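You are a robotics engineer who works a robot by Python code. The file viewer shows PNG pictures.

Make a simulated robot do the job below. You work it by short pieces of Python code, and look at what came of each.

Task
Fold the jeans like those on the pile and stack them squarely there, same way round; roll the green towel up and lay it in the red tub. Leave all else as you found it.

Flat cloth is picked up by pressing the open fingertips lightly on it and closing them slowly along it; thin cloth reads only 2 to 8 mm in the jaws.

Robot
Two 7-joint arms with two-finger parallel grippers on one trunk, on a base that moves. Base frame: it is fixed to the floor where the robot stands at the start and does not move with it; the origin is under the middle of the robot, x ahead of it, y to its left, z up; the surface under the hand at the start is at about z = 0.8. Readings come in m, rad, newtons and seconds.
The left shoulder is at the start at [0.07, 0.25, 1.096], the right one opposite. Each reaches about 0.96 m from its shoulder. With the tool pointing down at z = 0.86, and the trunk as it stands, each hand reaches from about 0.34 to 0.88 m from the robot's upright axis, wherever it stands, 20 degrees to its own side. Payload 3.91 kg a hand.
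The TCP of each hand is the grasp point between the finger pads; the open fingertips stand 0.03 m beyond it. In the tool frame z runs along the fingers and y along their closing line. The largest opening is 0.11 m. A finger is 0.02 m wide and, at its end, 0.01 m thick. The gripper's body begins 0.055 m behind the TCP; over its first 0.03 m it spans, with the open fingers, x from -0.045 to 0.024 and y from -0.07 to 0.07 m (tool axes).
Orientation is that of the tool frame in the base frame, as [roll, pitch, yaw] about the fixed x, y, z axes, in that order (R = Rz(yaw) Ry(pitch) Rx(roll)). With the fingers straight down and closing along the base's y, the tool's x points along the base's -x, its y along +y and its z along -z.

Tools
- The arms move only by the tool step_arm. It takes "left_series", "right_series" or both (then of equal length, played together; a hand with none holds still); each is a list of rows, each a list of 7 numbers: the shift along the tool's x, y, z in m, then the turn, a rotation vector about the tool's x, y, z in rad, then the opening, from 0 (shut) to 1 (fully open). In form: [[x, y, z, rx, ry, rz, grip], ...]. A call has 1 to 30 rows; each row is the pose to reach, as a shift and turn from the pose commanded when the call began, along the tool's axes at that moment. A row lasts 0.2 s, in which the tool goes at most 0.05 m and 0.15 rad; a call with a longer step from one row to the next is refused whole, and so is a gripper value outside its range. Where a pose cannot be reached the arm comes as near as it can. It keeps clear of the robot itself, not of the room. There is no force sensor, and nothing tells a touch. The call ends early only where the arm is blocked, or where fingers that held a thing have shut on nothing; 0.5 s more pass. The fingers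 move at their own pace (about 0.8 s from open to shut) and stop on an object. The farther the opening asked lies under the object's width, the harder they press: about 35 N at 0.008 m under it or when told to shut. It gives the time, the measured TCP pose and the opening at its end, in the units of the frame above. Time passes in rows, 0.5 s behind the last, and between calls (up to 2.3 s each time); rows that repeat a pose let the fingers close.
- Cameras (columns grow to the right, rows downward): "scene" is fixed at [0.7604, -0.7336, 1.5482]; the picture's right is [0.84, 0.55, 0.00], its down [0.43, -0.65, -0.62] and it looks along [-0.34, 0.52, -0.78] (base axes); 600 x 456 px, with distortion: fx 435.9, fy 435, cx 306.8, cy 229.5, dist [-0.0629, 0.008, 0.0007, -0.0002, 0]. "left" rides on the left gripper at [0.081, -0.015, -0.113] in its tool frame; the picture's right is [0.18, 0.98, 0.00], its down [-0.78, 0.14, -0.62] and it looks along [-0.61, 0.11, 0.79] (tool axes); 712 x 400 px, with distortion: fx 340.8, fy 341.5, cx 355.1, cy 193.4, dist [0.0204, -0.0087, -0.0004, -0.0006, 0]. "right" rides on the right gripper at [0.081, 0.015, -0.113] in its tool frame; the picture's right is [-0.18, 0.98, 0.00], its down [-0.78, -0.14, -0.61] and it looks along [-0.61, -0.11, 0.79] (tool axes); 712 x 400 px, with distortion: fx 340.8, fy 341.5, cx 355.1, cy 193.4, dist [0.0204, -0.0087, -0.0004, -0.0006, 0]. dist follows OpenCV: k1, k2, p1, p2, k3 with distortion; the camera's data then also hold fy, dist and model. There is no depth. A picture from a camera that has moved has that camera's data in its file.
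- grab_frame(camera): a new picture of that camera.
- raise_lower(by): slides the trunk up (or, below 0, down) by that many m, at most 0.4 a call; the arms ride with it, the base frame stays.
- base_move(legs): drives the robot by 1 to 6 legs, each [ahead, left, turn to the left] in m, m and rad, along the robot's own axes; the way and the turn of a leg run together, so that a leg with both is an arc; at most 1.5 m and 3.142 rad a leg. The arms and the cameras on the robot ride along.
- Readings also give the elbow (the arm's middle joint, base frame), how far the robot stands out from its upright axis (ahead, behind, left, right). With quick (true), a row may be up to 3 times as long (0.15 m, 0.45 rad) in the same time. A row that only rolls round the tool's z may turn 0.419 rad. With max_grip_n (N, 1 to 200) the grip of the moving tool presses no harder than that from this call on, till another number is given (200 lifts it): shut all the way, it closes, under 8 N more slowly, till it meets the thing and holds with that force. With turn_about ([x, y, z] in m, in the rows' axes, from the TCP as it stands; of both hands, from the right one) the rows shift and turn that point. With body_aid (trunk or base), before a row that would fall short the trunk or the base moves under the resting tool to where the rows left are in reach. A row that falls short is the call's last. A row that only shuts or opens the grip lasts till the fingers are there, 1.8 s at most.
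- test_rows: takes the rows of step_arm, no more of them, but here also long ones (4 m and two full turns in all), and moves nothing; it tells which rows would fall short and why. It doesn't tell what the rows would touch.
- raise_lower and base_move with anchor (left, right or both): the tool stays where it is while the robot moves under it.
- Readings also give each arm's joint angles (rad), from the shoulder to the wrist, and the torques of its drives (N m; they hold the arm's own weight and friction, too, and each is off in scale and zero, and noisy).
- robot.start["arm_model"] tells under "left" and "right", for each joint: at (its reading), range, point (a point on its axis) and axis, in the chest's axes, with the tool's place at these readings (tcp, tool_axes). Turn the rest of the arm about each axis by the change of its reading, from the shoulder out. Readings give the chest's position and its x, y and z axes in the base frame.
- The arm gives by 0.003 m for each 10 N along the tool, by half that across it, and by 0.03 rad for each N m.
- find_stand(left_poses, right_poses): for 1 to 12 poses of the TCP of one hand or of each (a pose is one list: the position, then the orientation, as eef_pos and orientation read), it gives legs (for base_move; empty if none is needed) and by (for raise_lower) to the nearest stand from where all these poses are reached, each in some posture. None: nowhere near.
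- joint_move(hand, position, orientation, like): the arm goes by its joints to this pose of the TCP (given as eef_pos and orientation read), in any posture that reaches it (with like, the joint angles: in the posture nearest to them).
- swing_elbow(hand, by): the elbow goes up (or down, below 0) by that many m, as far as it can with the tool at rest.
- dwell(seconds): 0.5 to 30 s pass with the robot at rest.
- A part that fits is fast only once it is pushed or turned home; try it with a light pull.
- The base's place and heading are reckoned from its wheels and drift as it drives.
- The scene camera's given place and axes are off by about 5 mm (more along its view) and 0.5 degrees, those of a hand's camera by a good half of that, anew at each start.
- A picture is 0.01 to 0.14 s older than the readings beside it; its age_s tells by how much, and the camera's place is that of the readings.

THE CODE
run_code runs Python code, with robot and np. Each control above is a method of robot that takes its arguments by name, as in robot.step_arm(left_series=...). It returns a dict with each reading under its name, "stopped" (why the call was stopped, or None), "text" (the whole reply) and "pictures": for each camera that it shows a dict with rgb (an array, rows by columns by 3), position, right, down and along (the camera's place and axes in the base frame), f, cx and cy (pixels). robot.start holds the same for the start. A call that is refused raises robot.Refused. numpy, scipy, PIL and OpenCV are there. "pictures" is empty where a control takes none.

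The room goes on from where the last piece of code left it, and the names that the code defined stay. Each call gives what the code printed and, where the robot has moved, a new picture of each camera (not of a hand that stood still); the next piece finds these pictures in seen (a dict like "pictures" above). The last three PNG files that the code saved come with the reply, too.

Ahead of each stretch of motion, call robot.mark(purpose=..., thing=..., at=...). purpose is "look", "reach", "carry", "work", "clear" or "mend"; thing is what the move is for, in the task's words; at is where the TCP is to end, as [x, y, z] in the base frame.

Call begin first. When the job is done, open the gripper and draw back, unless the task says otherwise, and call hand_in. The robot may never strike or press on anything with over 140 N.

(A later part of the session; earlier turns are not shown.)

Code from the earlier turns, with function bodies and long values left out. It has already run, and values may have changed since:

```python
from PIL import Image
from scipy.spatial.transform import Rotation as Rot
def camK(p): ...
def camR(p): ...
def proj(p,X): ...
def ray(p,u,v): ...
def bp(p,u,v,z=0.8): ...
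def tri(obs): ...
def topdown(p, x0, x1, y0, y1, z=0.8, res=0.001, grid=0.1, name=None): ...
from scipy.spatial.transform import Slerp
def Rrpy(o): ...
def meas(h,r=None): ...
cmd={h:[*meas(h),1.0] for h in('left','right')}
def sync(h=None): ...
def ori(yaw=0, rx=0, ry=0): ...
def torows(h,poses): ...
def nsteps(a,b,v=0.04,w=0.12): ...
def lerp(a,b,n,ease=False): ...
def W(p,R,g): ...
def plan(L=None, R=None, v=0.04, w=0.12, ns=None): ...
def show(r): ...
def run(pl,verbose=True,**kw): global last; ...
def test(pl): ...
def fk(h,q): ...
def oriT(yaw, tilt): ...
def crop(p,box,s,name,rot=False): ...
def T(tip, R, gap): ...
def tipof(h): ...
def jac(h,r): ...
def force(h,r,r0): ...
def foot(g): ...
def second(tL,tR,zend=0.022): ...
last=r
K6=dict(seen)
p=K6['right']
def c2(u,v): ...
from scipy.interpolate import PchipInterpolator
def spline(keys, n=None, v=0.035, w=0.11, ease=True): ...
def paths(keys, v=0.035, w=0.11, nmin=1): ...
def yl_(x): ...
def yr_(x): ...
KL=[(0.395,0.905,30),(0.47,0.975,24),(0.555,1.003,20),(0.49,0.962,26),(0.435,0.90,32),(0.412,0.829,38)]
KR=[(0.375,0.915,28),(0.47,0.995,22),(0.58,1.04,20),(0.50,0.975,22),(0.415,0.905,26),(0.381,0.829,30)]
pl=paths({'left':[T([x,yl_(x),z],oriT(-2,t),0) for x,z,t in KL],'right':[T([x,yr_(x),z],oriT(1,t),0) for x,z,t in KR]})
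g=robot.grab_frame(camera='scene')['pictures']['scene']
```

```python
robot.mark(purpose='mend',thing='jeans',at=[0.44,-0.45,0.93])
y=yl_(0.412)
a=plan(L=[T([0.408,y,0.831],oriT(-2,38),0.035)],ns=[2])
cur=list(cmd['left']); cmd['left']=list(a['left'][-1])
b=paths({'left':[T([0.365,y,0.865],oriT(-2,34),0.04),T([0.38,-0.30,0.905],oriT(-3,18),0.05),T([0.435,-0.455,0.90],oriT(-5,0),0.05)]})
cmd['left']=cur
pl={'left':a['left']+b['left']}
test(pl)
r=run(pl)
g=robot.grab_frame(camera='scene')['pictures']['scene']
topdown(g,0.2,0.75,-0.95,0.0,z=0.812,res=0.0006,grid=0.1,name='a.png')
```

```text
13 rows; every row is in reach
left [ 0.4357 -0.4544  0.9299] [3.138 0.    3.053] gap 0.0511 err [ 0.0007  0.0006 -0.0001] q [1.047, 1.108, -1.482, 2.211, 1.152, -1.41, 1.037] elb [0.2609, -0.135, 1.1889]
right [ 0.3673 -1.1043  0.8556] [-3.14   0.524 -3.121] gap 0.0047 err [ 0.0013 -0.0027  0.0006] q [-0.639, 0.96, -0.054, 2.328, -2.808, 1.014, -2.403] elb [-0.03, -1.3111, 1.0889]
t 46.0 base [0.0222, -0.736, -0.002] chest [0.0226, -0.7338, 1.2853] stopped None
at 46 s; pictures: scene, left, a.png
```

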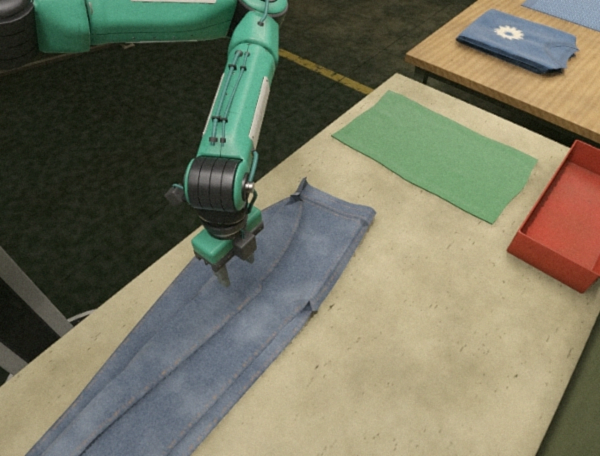

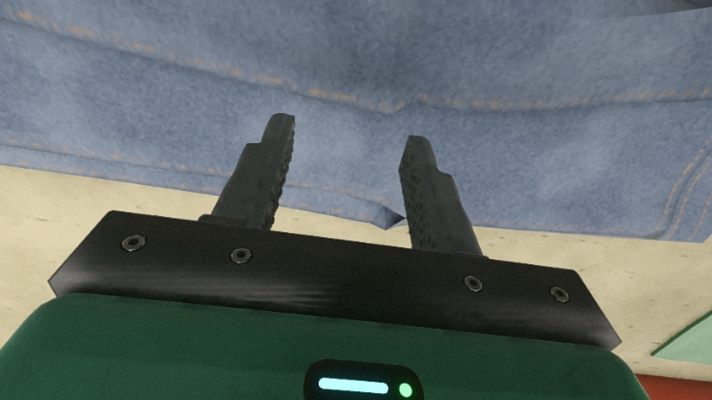

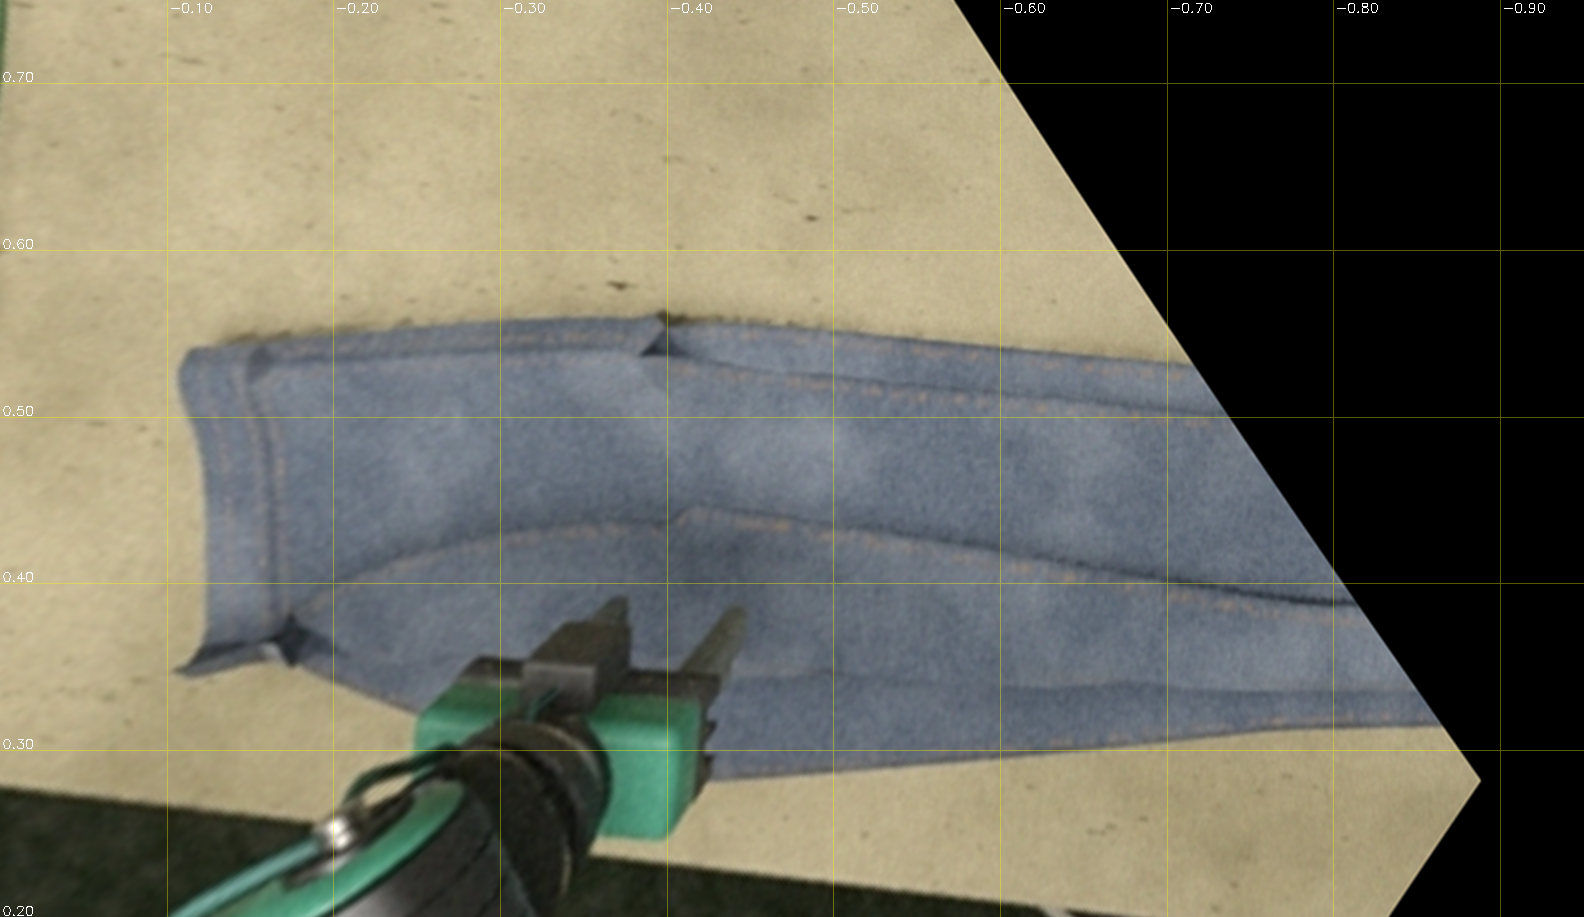

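```python
K7=dict(seen)
print(tri([(K7['scene'],262,286),(K7['left'],388,113)]))
topdown(K7['left'],0.35,0.62,-0.7,-0.1,z=0.815,res=0.0005,grid=0.05,name='a.png')
```

```text
(array([ 0.45043058, -0.42410034,  0.8331149 ]), [array([-3. ,  2.5]), array([9.7, 5.3])])
at 46 s; pictures: a.png
```

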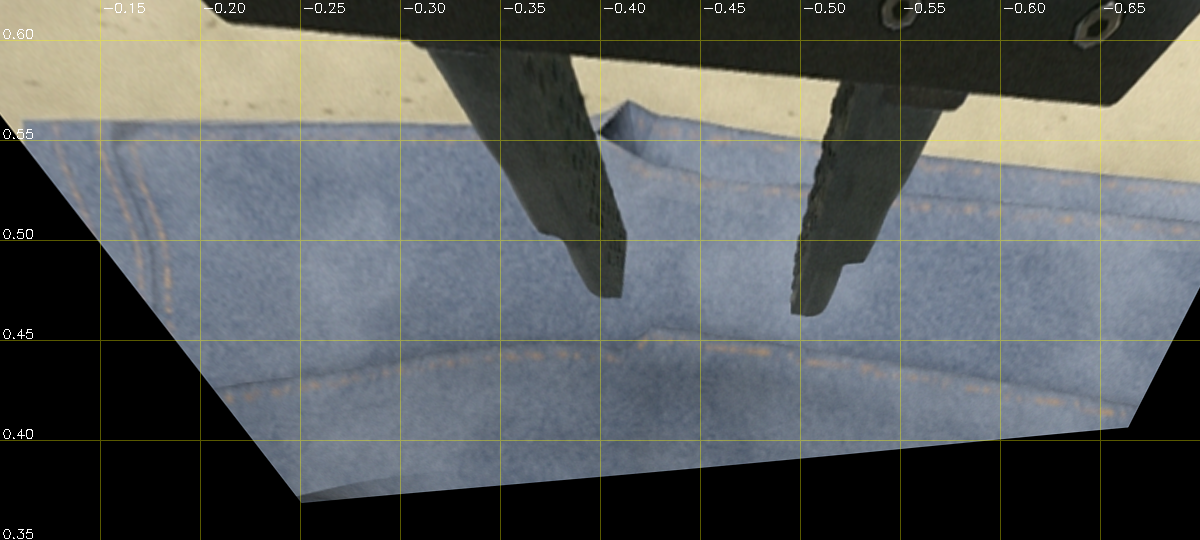

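```python
robot.mark(purpose='mend',thing='jeans',at=[0.438,-0.455,0.846])
RL=oriT(-6,0)
r0=run(plan(L=[T([0.438,-0.455,0.828],RL,0.05)],v=0.03),verbose=False)
def press(h_tips,Rs,gaps,z0,target=0.0012,zmin=0.795,step=0.003):
    # lower until the arm gives by about target
    global last
    z=dict(z0); e0={h:(meas(h)[0]-cmd[h][0])[2] for h in h_tips}; done={h:False for h in h_tips}; rref=last
    for k in range(12):
        kw={('L' if h=='left' else 'R'):[T([*h_tips[h],z[h]],Rs[h],gaps[h])] for h in h_tips}
        r=run(plan(**kw),verbose=False)
        for h in h_tips:
            e=(meas(h)[0]-cmd[h][0])[2]-e0[h]
            print(k,h,'cmd',round(z[h],4),'tip',np.round(tipof(h),4),'give',round(e,4),'F',np.round(force(h,r,rref),1))
            if e>target or z[h]<=zmin: done[h]=True
            else: z[h]-=step
        if all(done.values()) or r['stopped']: break
    return z
z=press({'left':(0.438,-0.455)},{'left':RL},{'left':0.05},{'left':0.816},target=0.0009)
```

```text
0 left cmd 0.816 tip [ 0.4395 -0.4542  0.8159] give 0.0003 F [0.4 0.4 1.7]
1 left cmd 0.813 tip [ 0.4395 -0.454   0.8128] give 0.0002 F [-0.8  0.1  2.5]
2 left cmd 0.81 tip [ 0.4396 -0.4544  0.8102] give 0.0006 F [-1.4  1.1  3.4]
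3 left cmd 0.807 tip [ 0.4394 -0.4545  0.8081] give 0.0015 F [-1.3  2.   6.7]
at 50 s; pictures: scene, left
```

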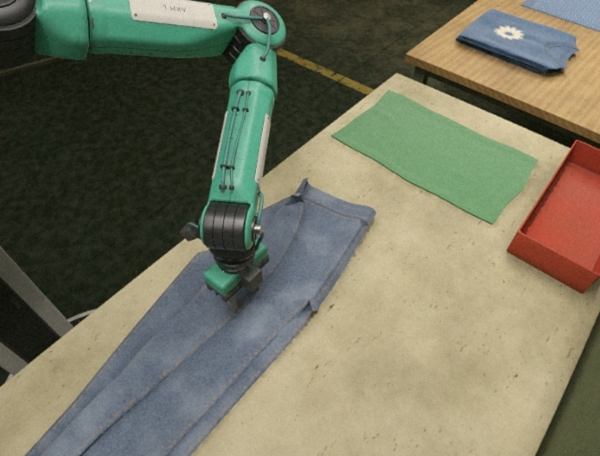

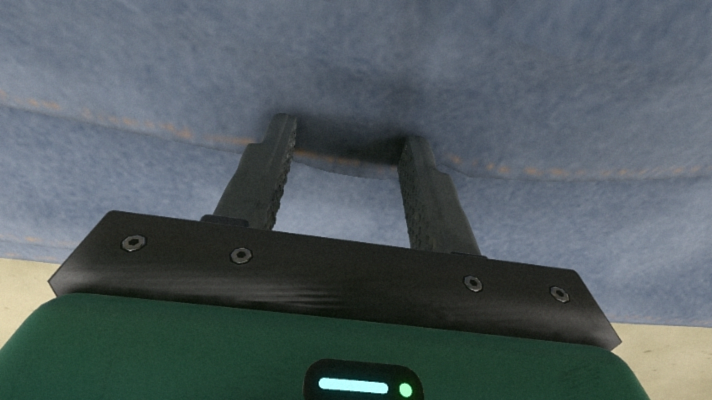

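```python
pl=plan(L=[T([0.438,-0.456,0.8105],RL,0.046),T([0.437,-0.463,0.812],RL,0.008),T([0.437,-0.463,0.814],RL,0)],ns=[1,7,3])
r=run(pl)
```

```text
left [ 0.4389 -0.4622  0.8438] [3.138 0.    3.037] gap 0.0 err [ 0.0019  0.0008 -0.0002] q [0.925, 1.023, -1.548, 2.07, 1.002, -1.283, 1.023] elb [0.2698, -0.1531, 1.151]
right [ 0.3678 -1.1045  0.8552] [-3.14   0.524 -3.122] gap 0.0047 err [ 0.0018 -0.0029  0.0002] q [-0.639, 0.958, -0.056, 2.327, -2.808, 1.014, -2.405] elb [-0.03, -1.3111, 1.0889]
t 54.2 base [0.0223, -0.736, -0.002] chest [0.0232, -0.7341, 1.2857] stopped None
at 54 s; pictures: scene, left
```

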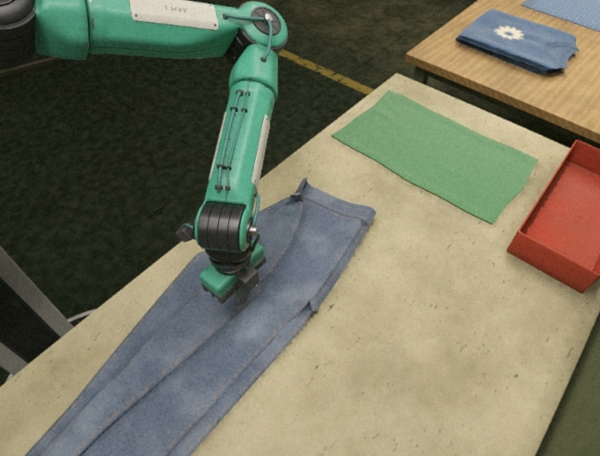

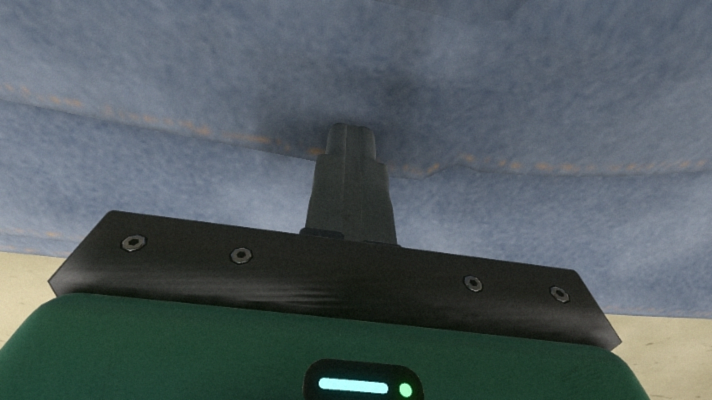

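```python
robot.mark(purpose='mend',thing='jeans',at=[0.438,-0.46,0.837])
pl=plan(L=[T([0.437,-0.457,0.815],RL,0.055),T([0.437,-0.457,0.8065],RL,0.055),T([0.437,-0.457,0.8065],RL,0.055),T([0.436,-0.464,0.8065],RL,0.008),T([0.436,-0.464,0.8065],RL,0)],ns=[3,2,1,8,3])
r=run(pl)
```

```text
left [ 0.4369 -0.4652  0.8384] [-3.14   0.005  3.037] gap 0.0036 err [ 0.0009 -0.0012  0.0019] q [0.909, 1.018, -1.546, 2.065, 0.988, -1.271, 1.026] elb [0.2702, -0.1541, 1.147]
right [ 0.3677 -1.1044  0.8552] [ 3.14   0.524 -3.122] gap 0.0047 err [ 0.0017 -0.0028  0.0002] q [-0.637, 0.958, -0.056, 2.325, -2.806, 1.012, -2.405] elb [-0.03, -1.3111, 1.0889]
t 63.7 base [0.0223, -0.736, -0.002] chest [0.0226, -0.7346, 1.2859] stopped None
at 64 s; pictures: scene, left
```

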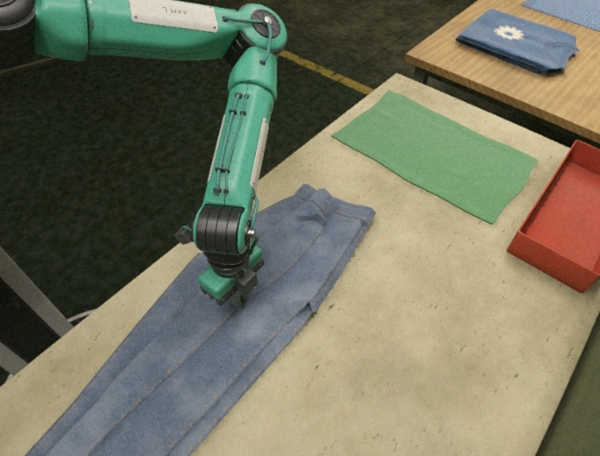

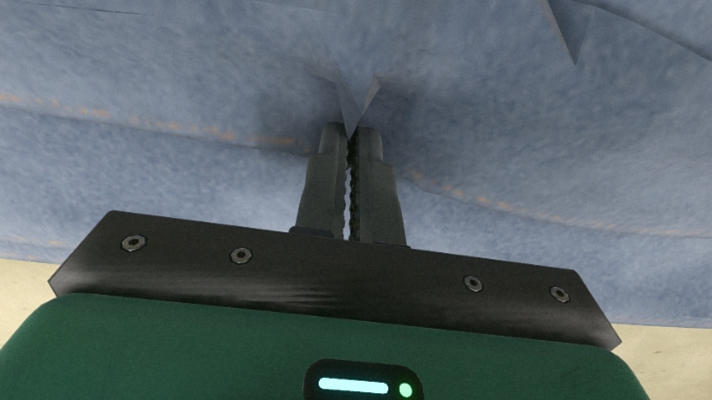

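```python
robot.mark(purpose='mend',thing='jeans',at=[0.36,-0.465,0.93])
pl=paths({'left':[T([0.425,-0.464,0.85],oriT(-4,4),0),T([0.37,-0.465,0.905],oriT(0,15),0)]},v=0.03)
r=run(pl)
g=robot.grab_frame(camera='scene')['pictures']['scene']
crop(g,(0,150,400,456),4,'a.png')
```

```text
left [ 0.3638 -0.4661  0.9332] [-3.134  0.26  -3.136] gap 0.0036 err [ 0.0016 -0.0011 -0.0008] q [0.881, 1.218, -1.527, 2.505, 0.679, -1.351, 1.386] elb [0.2119, -0.1162, 1.1869]
right [ 0.3676 -1.1039  0.8555] [ 3.14   0.524 -3.122] gap 0.0047 err [ 0.0016 -0.0023  0.0005] q [-0.637, 0.958, -0.058, 2.325, -2.806, 1.011, -2.405] elb [-0.03, -1.3111, 1.0889]
t 65.2 base [0.0223, -0.736, -0.002] chest [0.0223, -0.7341, 1.2864] stopped None
at 65 s; pictures: scene, left, a.png
```

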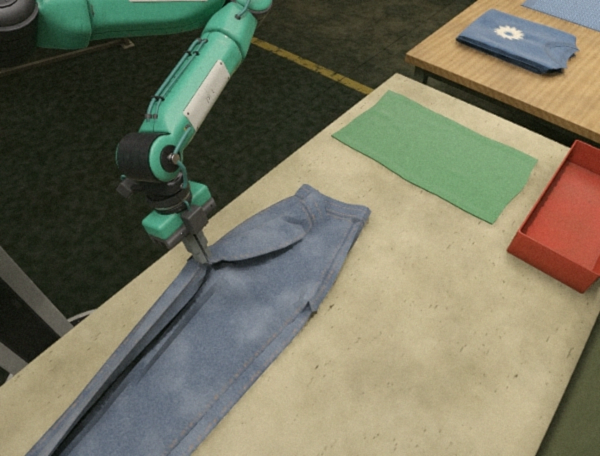

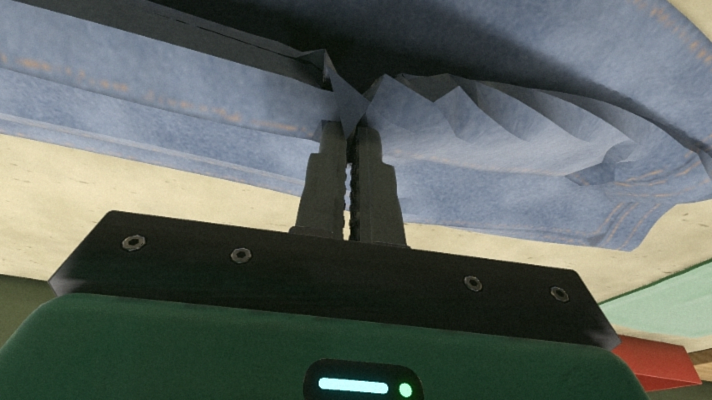

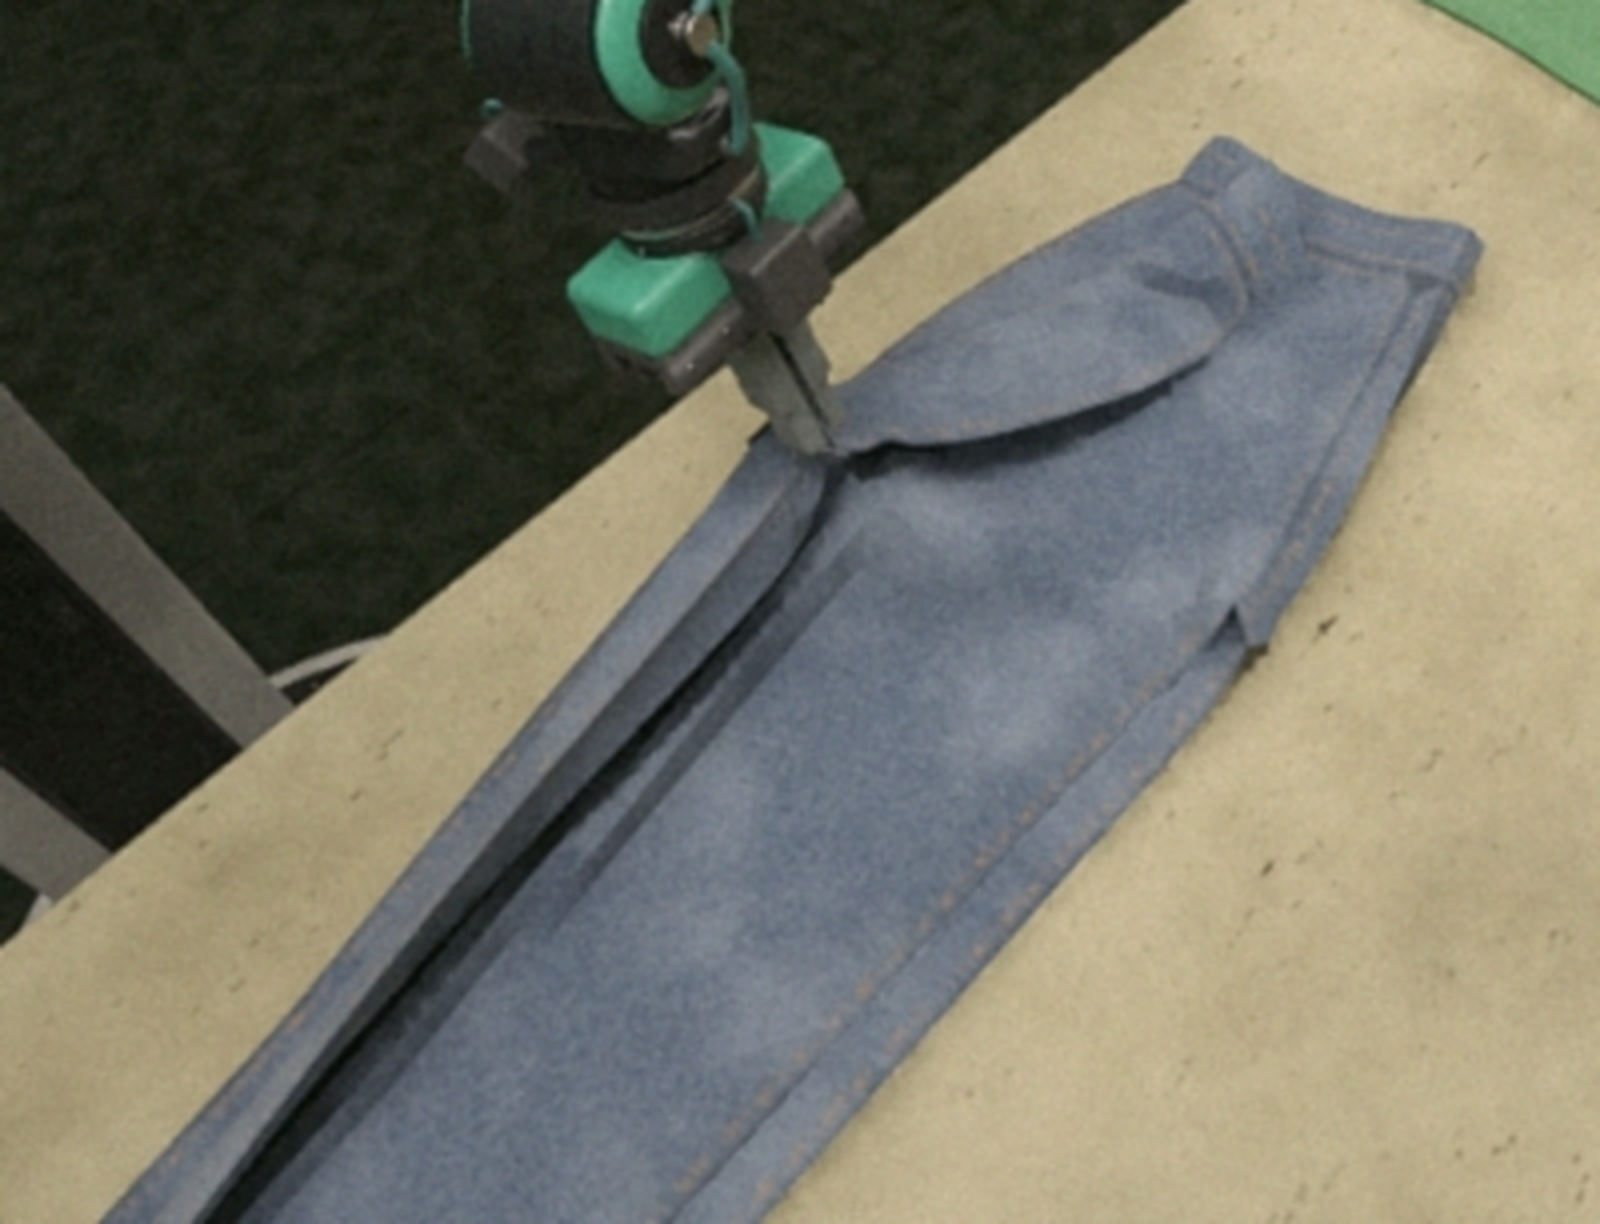

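```python
robot.mark(purpose='mend',thing='jeans',at=[0.33,-0.465,0.855])
r=robot.base_move(legs=[[-0.12,0,0]],anchor='both'); last=r; show(r); sync()
def yl2(x): return -0.465+(x-0.37)*0.028
KL=[(0.45,1.00,16),(0.555,1.06,15),(0.47,1.0,20),(0.385,0.925,28),(0.332,0.83,36)]
KR=[(0.45,0.97,22),(0.58,1.04,18),(0.50,0.975,22),(0.42,0.905,28),(0.378,0.829,34)]
pl=paths({'left':[T([x,yl2(x),z],oriT(0,t),0) for x,z,t in KL],'right':[T([x,yr_(x)-0.002,z],oriT(1,t),0) for x,z,t in KR]})
t=test(pl)
for a,b in list(zip(pl['left'],pl['right']))[::2]:
    ta=a[0]+0.03*a[1].apply([0,0,1]); tb=b[0]+0.03*b[1].apply([0,0,1]); print(np.round(ta,3),np.round(tb,3),round(np.linalg.norm(ta-tb),4))
print(np.linalg.norm(tipof('left')-tipof('right')))
```

```text
left [ 0.362  -0.4668  0.9329] [-3.14   0.262 -3.138] gap 0.0036 err [-0.0002 -0.0018 -0.0011] q [1.012, 1.08, -1.452, 2.213, 0.887, -1.323, 1.199] elb [0.145, -0.141, 1.178]
right [ 0.3666 -1.1037  0.8558] [ 3.135  0.525 -3.121] gap 0.0047 err [ 0.0006 -0.0021  0.0008] q [-0.159, 0.89, -0.257, 2.101, -2.646, 1.136, -2.543] elb [-0.052, -1.292, 1.0301]
t 68.3 base [-0.1017, -0.7347, -0.001] chest [-0.0982, -0.7344, 1.2854] stopped None
21 rows; every row is in reach
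[ 0.379 -0.466  0.92 ] [ 0.387 -1.103  0.854] 0.6403
[ 0.403 -0.465  0.953] [ 0.406 -1.103  0.905] 0.6396
[ 0.435 -0.463  0.987] [ 0.435 -1.102  0.953] 0.6393
[ 0.481 -0.462  1.021] [ 0.485 -1.1    0.995] 0.6391
[ 0.541 -0.46   1.053] [ 0.562 -1.098  1.033] 0.6388
[ 0.542 -0.46   1.051] [ 0.568 -1.098  1.03 ] 0.6388
[ 0.473 -0.462  1.002] [ 0.503 -1.1    0.977] 0.639
[ 0.421 -0.464  0.961] [ 0.453 -1.101  0.937] 0.639
[ 0.38  -0.465  0.918] [ 0.415 -1.102  0.899] 0.6389
[ 0.351 -0.466  0.873] [ 0.392 -1.103  0.862] 0.6389
[ 0.332 -0.466  0.83 ] [ 0.378 -1.103  0.829] 0.639
0.6407801764498439
at 68 s; pictures: scene
```

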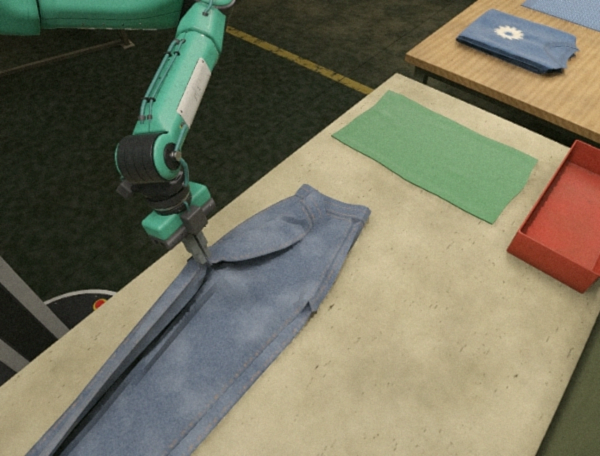

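```python
robot.mark(purpose='mend',thing='jeans',at=list(pl['left'][-1][0]))
r=run(pl)
g=robot.grab_frame(camera='scene')['pictures']['scene']
topdown(g,0.2,0.75,-0.95,0.0,z=0.81,res=0.0006,grid=0.1,name='a.png')
```

```text
left [ 0.3148 -0.4664  0.8544] [-3.134  0.627  3.141] gap 0.0034 err [ 0.0004 -0.0003  0.0001] q [0.696, 1.114, -1.569, 2.272, 0.075, -1.154, 1.541] elb [0.094, -0.134, 1.137]
right [ 0.3613 -1.1035  0.8543] [ 3.135  0.59  -3.126] gap 0.0047 err [0.0001 0.0002 0.0004] q [-0.077, 1.091, -0.497, 2.121, -2.742, 0.965, -2.257] elb [-0.028, -1.3349, 1.0919]
t 73.3 base [-0.1015, -0.7346, -0.001] chest [-0.0978, -0.7343, 1.2856] stopped None
at 74 s; pictures: scene, right, left, a.png
```

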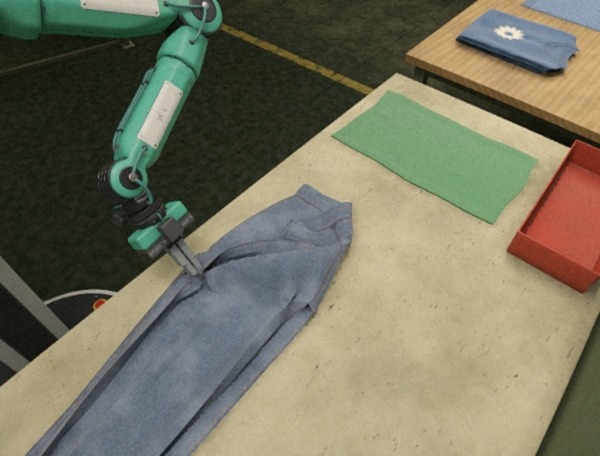

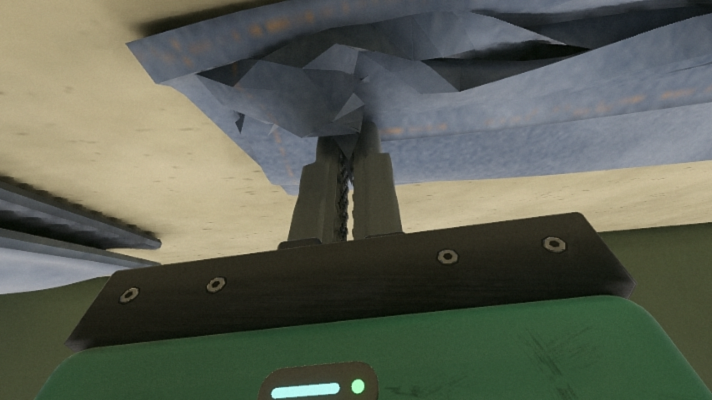

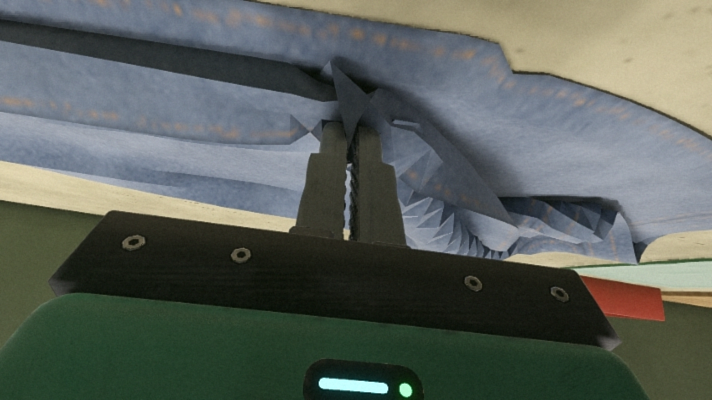

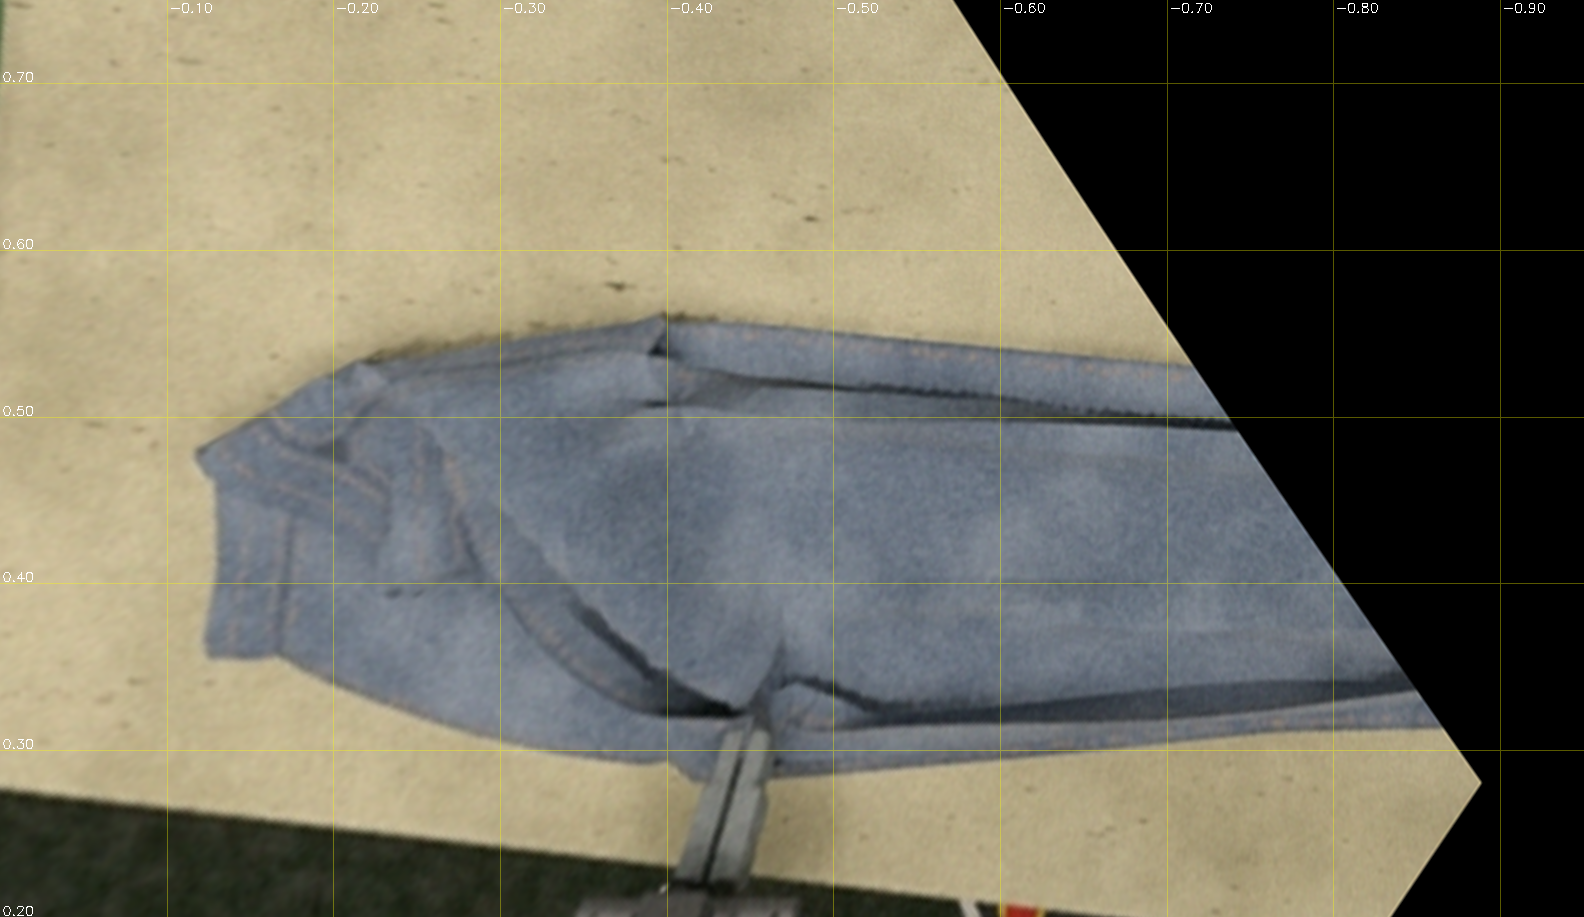

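```python
K8=dict(seen)
def avg(cam,n=6):
    ps=[robot.grab_frame(camera=cam)['pictures'][cam] for i in range(n)]
    p=dict(ps[-1]); p['rgb']=np.mean([q['rgb'].astype(float) for q in ps],0).round().astype(np.uint8); return p
def enh(p,box,s,name,rot=False,lo=2,hi=98):
    a=p['rgb'][box[1]:box[3],box[0]:box[2]].astype(float)
    l,h=np.percentile(a,lo),np.percentile(a,hi)
    a=np.clip((a-l)/(h-l),0,1)*255
    im=Image.fromarray(a.astype(np.uint8)); im=im.resize((im.width*s,im.height*s),Image.BICUBIC)
    if rot: im=im.rotate(180)
    im.save(name)
g=avg('scene',4)
enh(g,(190,170,370,330),8,'a.png')
enh(g,(20,270,340,456),5,'b.png')
enh(K8['left'],(330,60,712,290),4,'c.png',rot=True)
```

```text
at 74 s; pictures: a.png, b.png, c.png
```

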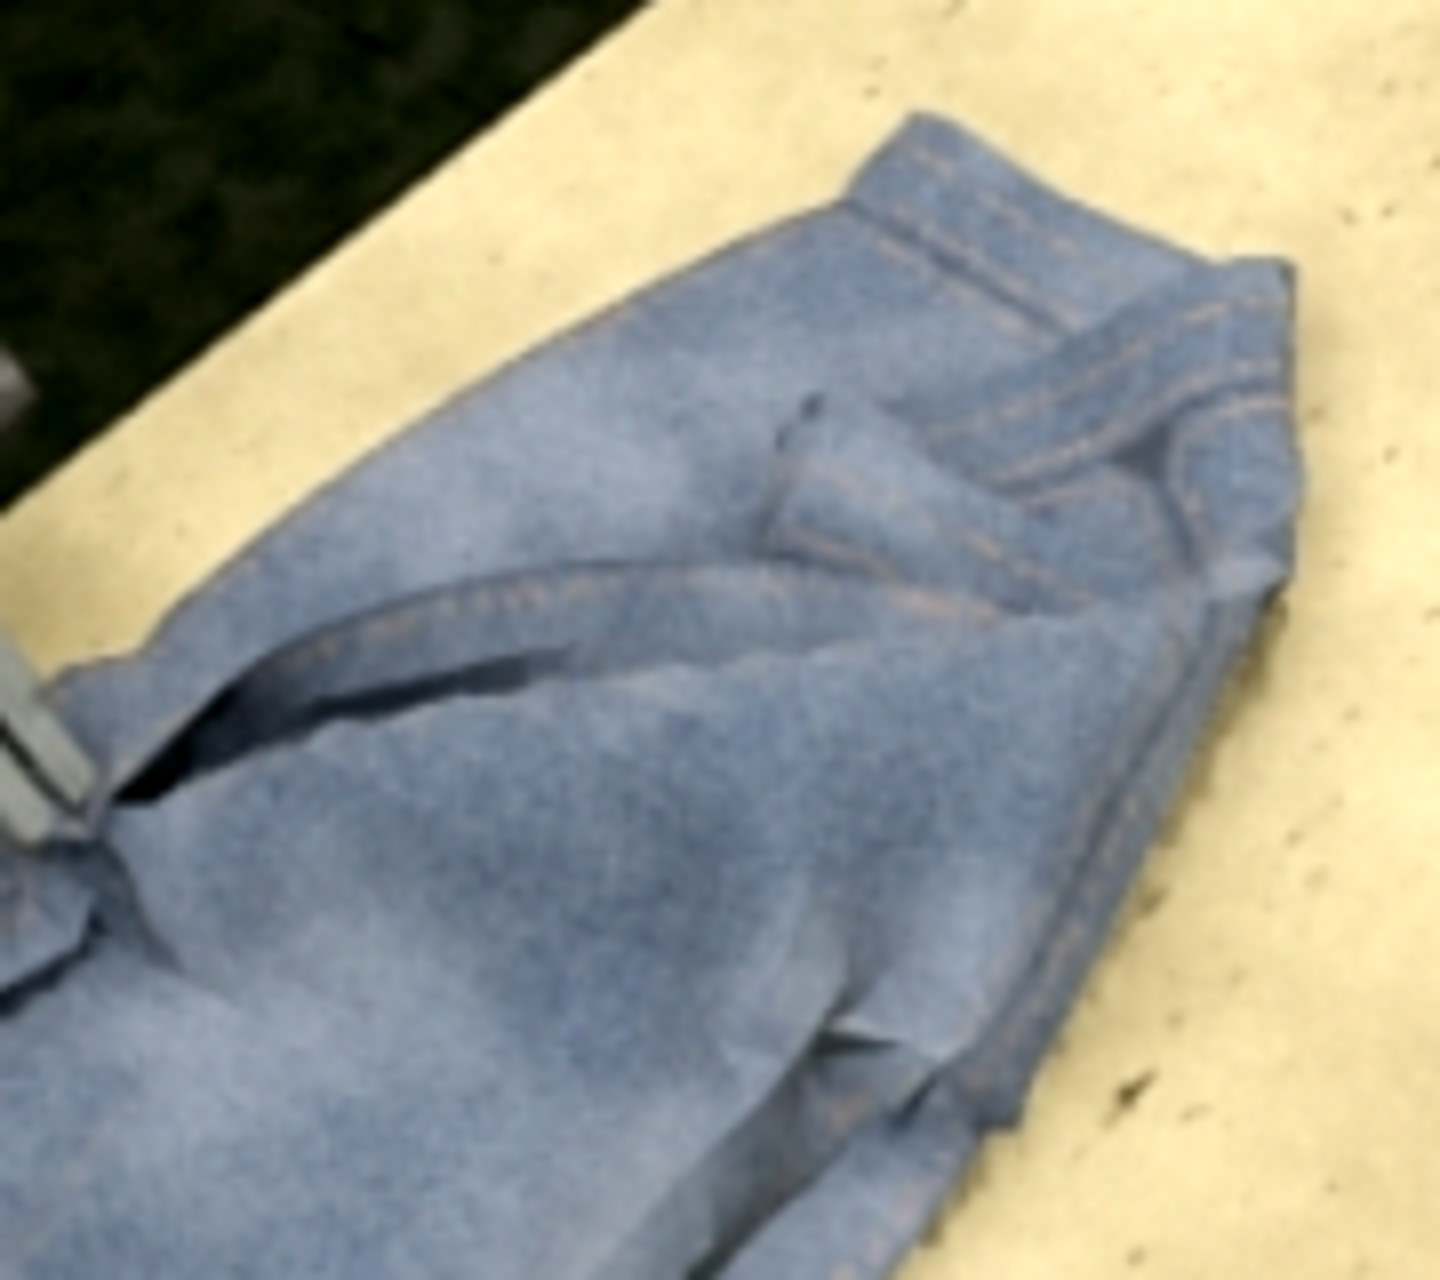

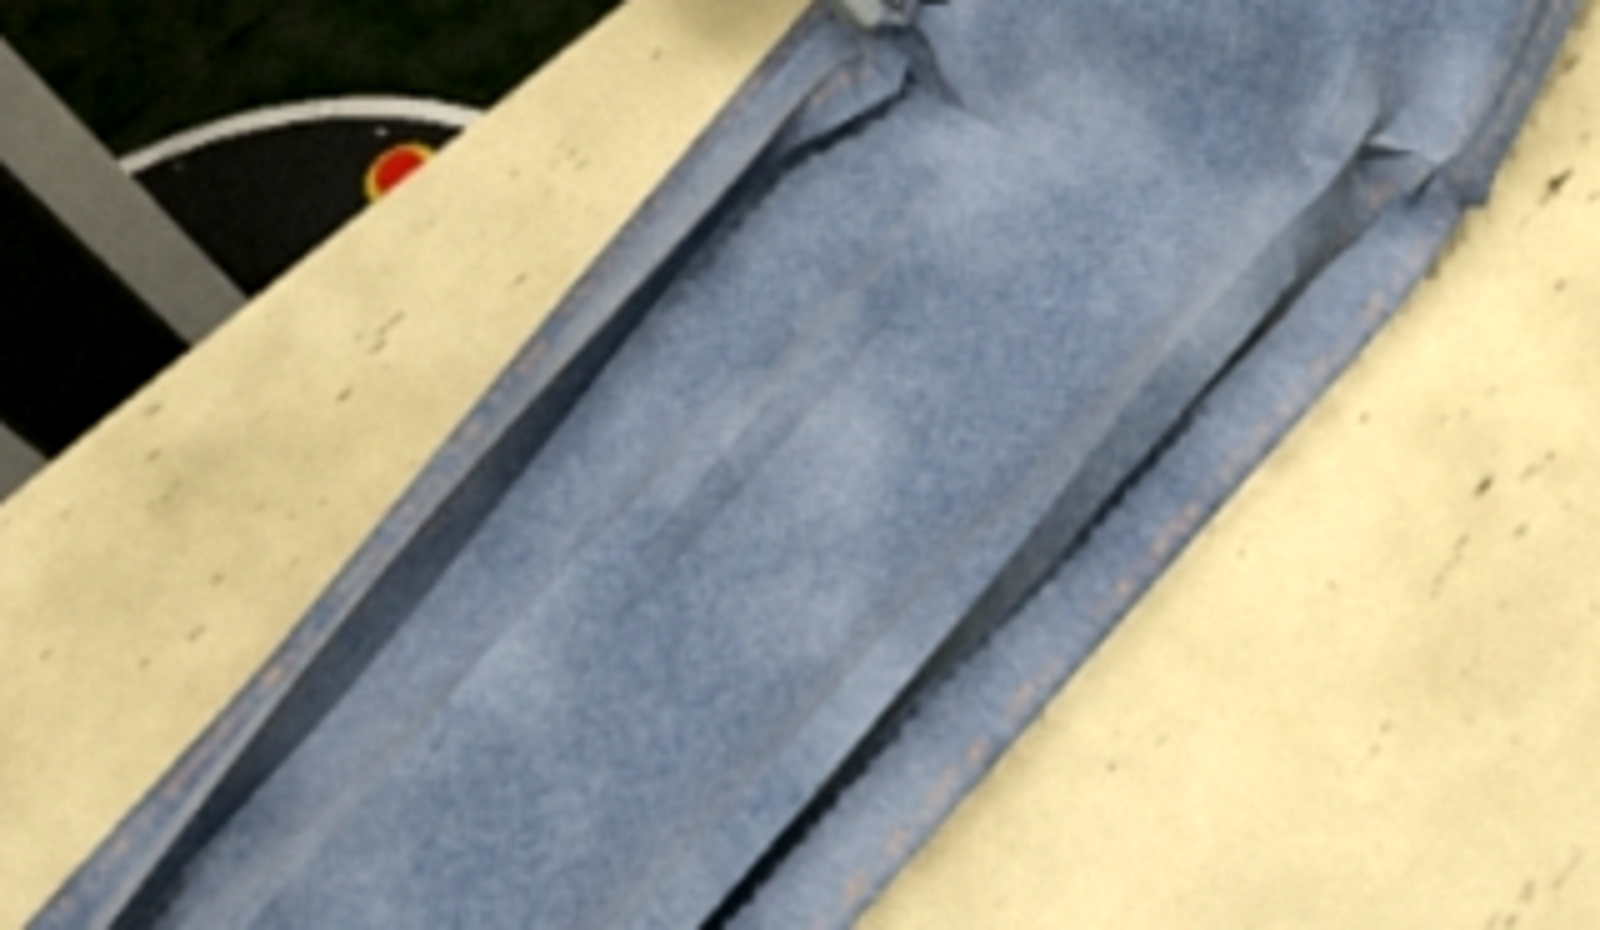

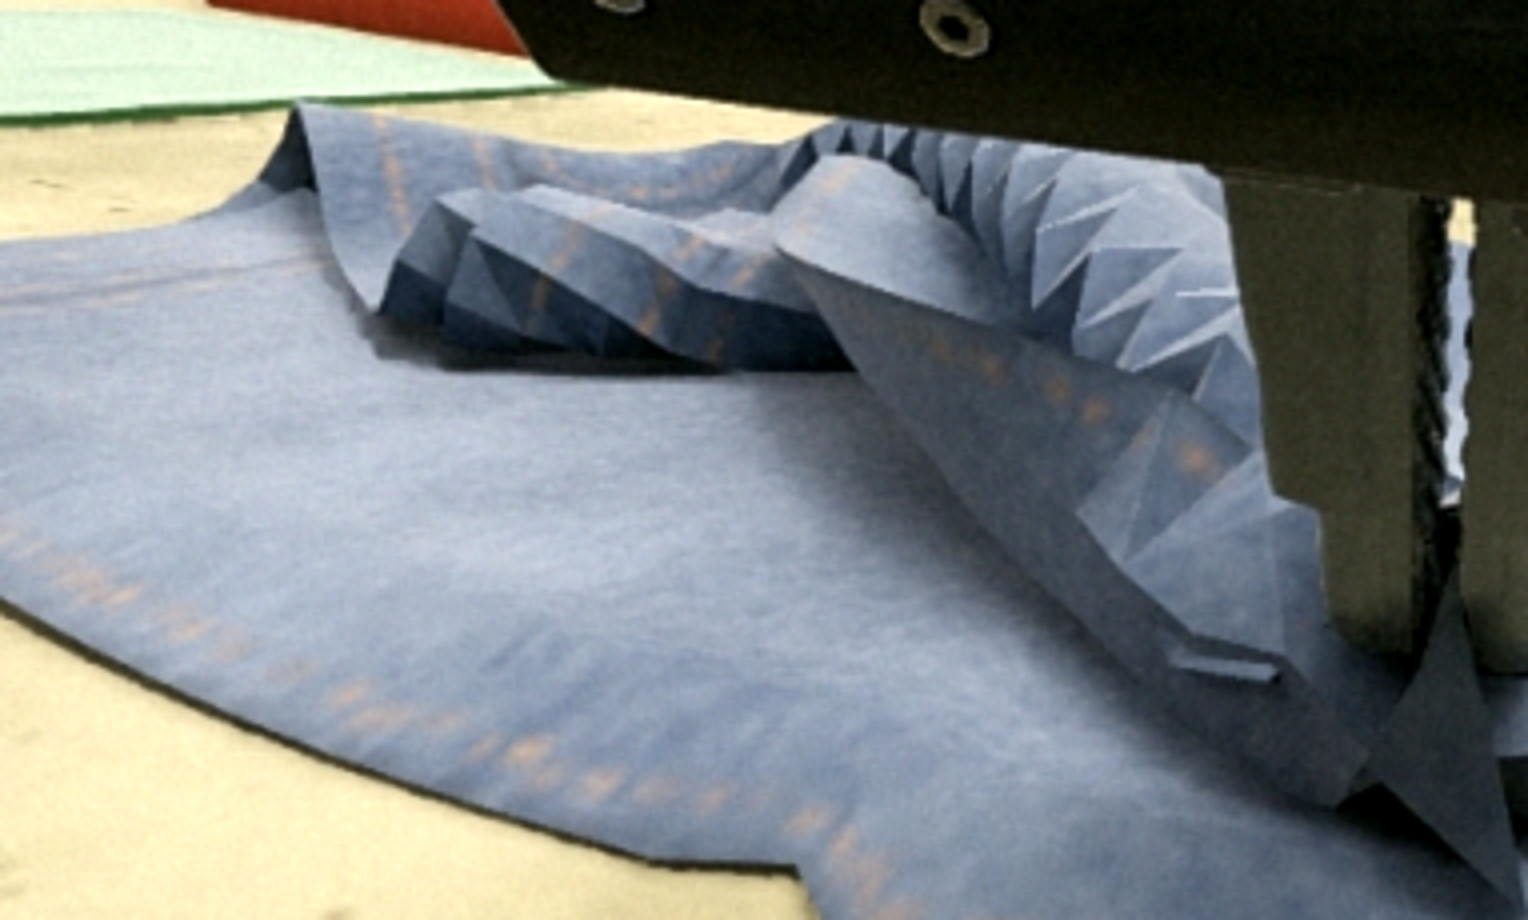

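```python
robot.mark(purpose='mend',thing='jeans',at=[0.51,-0.46,0.86])
pl=paths({'left':[T([0.37,-0.466,0.875],oriT(0,24),0),T([0.45,-0.462,0.88],oriT(0,10),0),T([0.51,-0.458,0.835],oriT(0,0),0)]},v=0.03)
r=run(pl)
g=avg('scene',3)
enh(g,(190,170,390,340),8,'a.png')
```

```text
left [ 0.5095 -0.4626  0.8655] [-3.128 -0.005  3.14 ] gap 0.0038 err [-0.0005 -0.0046  0.0005] q [1.094, 0.768, -1.456, 1.527, 1.248, -1.333, 0.775] elb [0.2381, -0.2209, 1.1479]
right [ 0.3622 -1.1021  0.8537] [ 3.131  0.597 -3.126] gap 0.0047 err [ 0.001   0.0016 -0.0002] q [-0.08, 1.091, -0.497, 2.126, -2.749, 0.962, -2.251] elb [-0.0281, -1.335, 1.091]
t 75.9 base [-0.1015, -0.7346, -0.001] chest [-0.096, -0.7352, 1.2845] stopped None
at 76 s; pictures: scene, left, a.png
```

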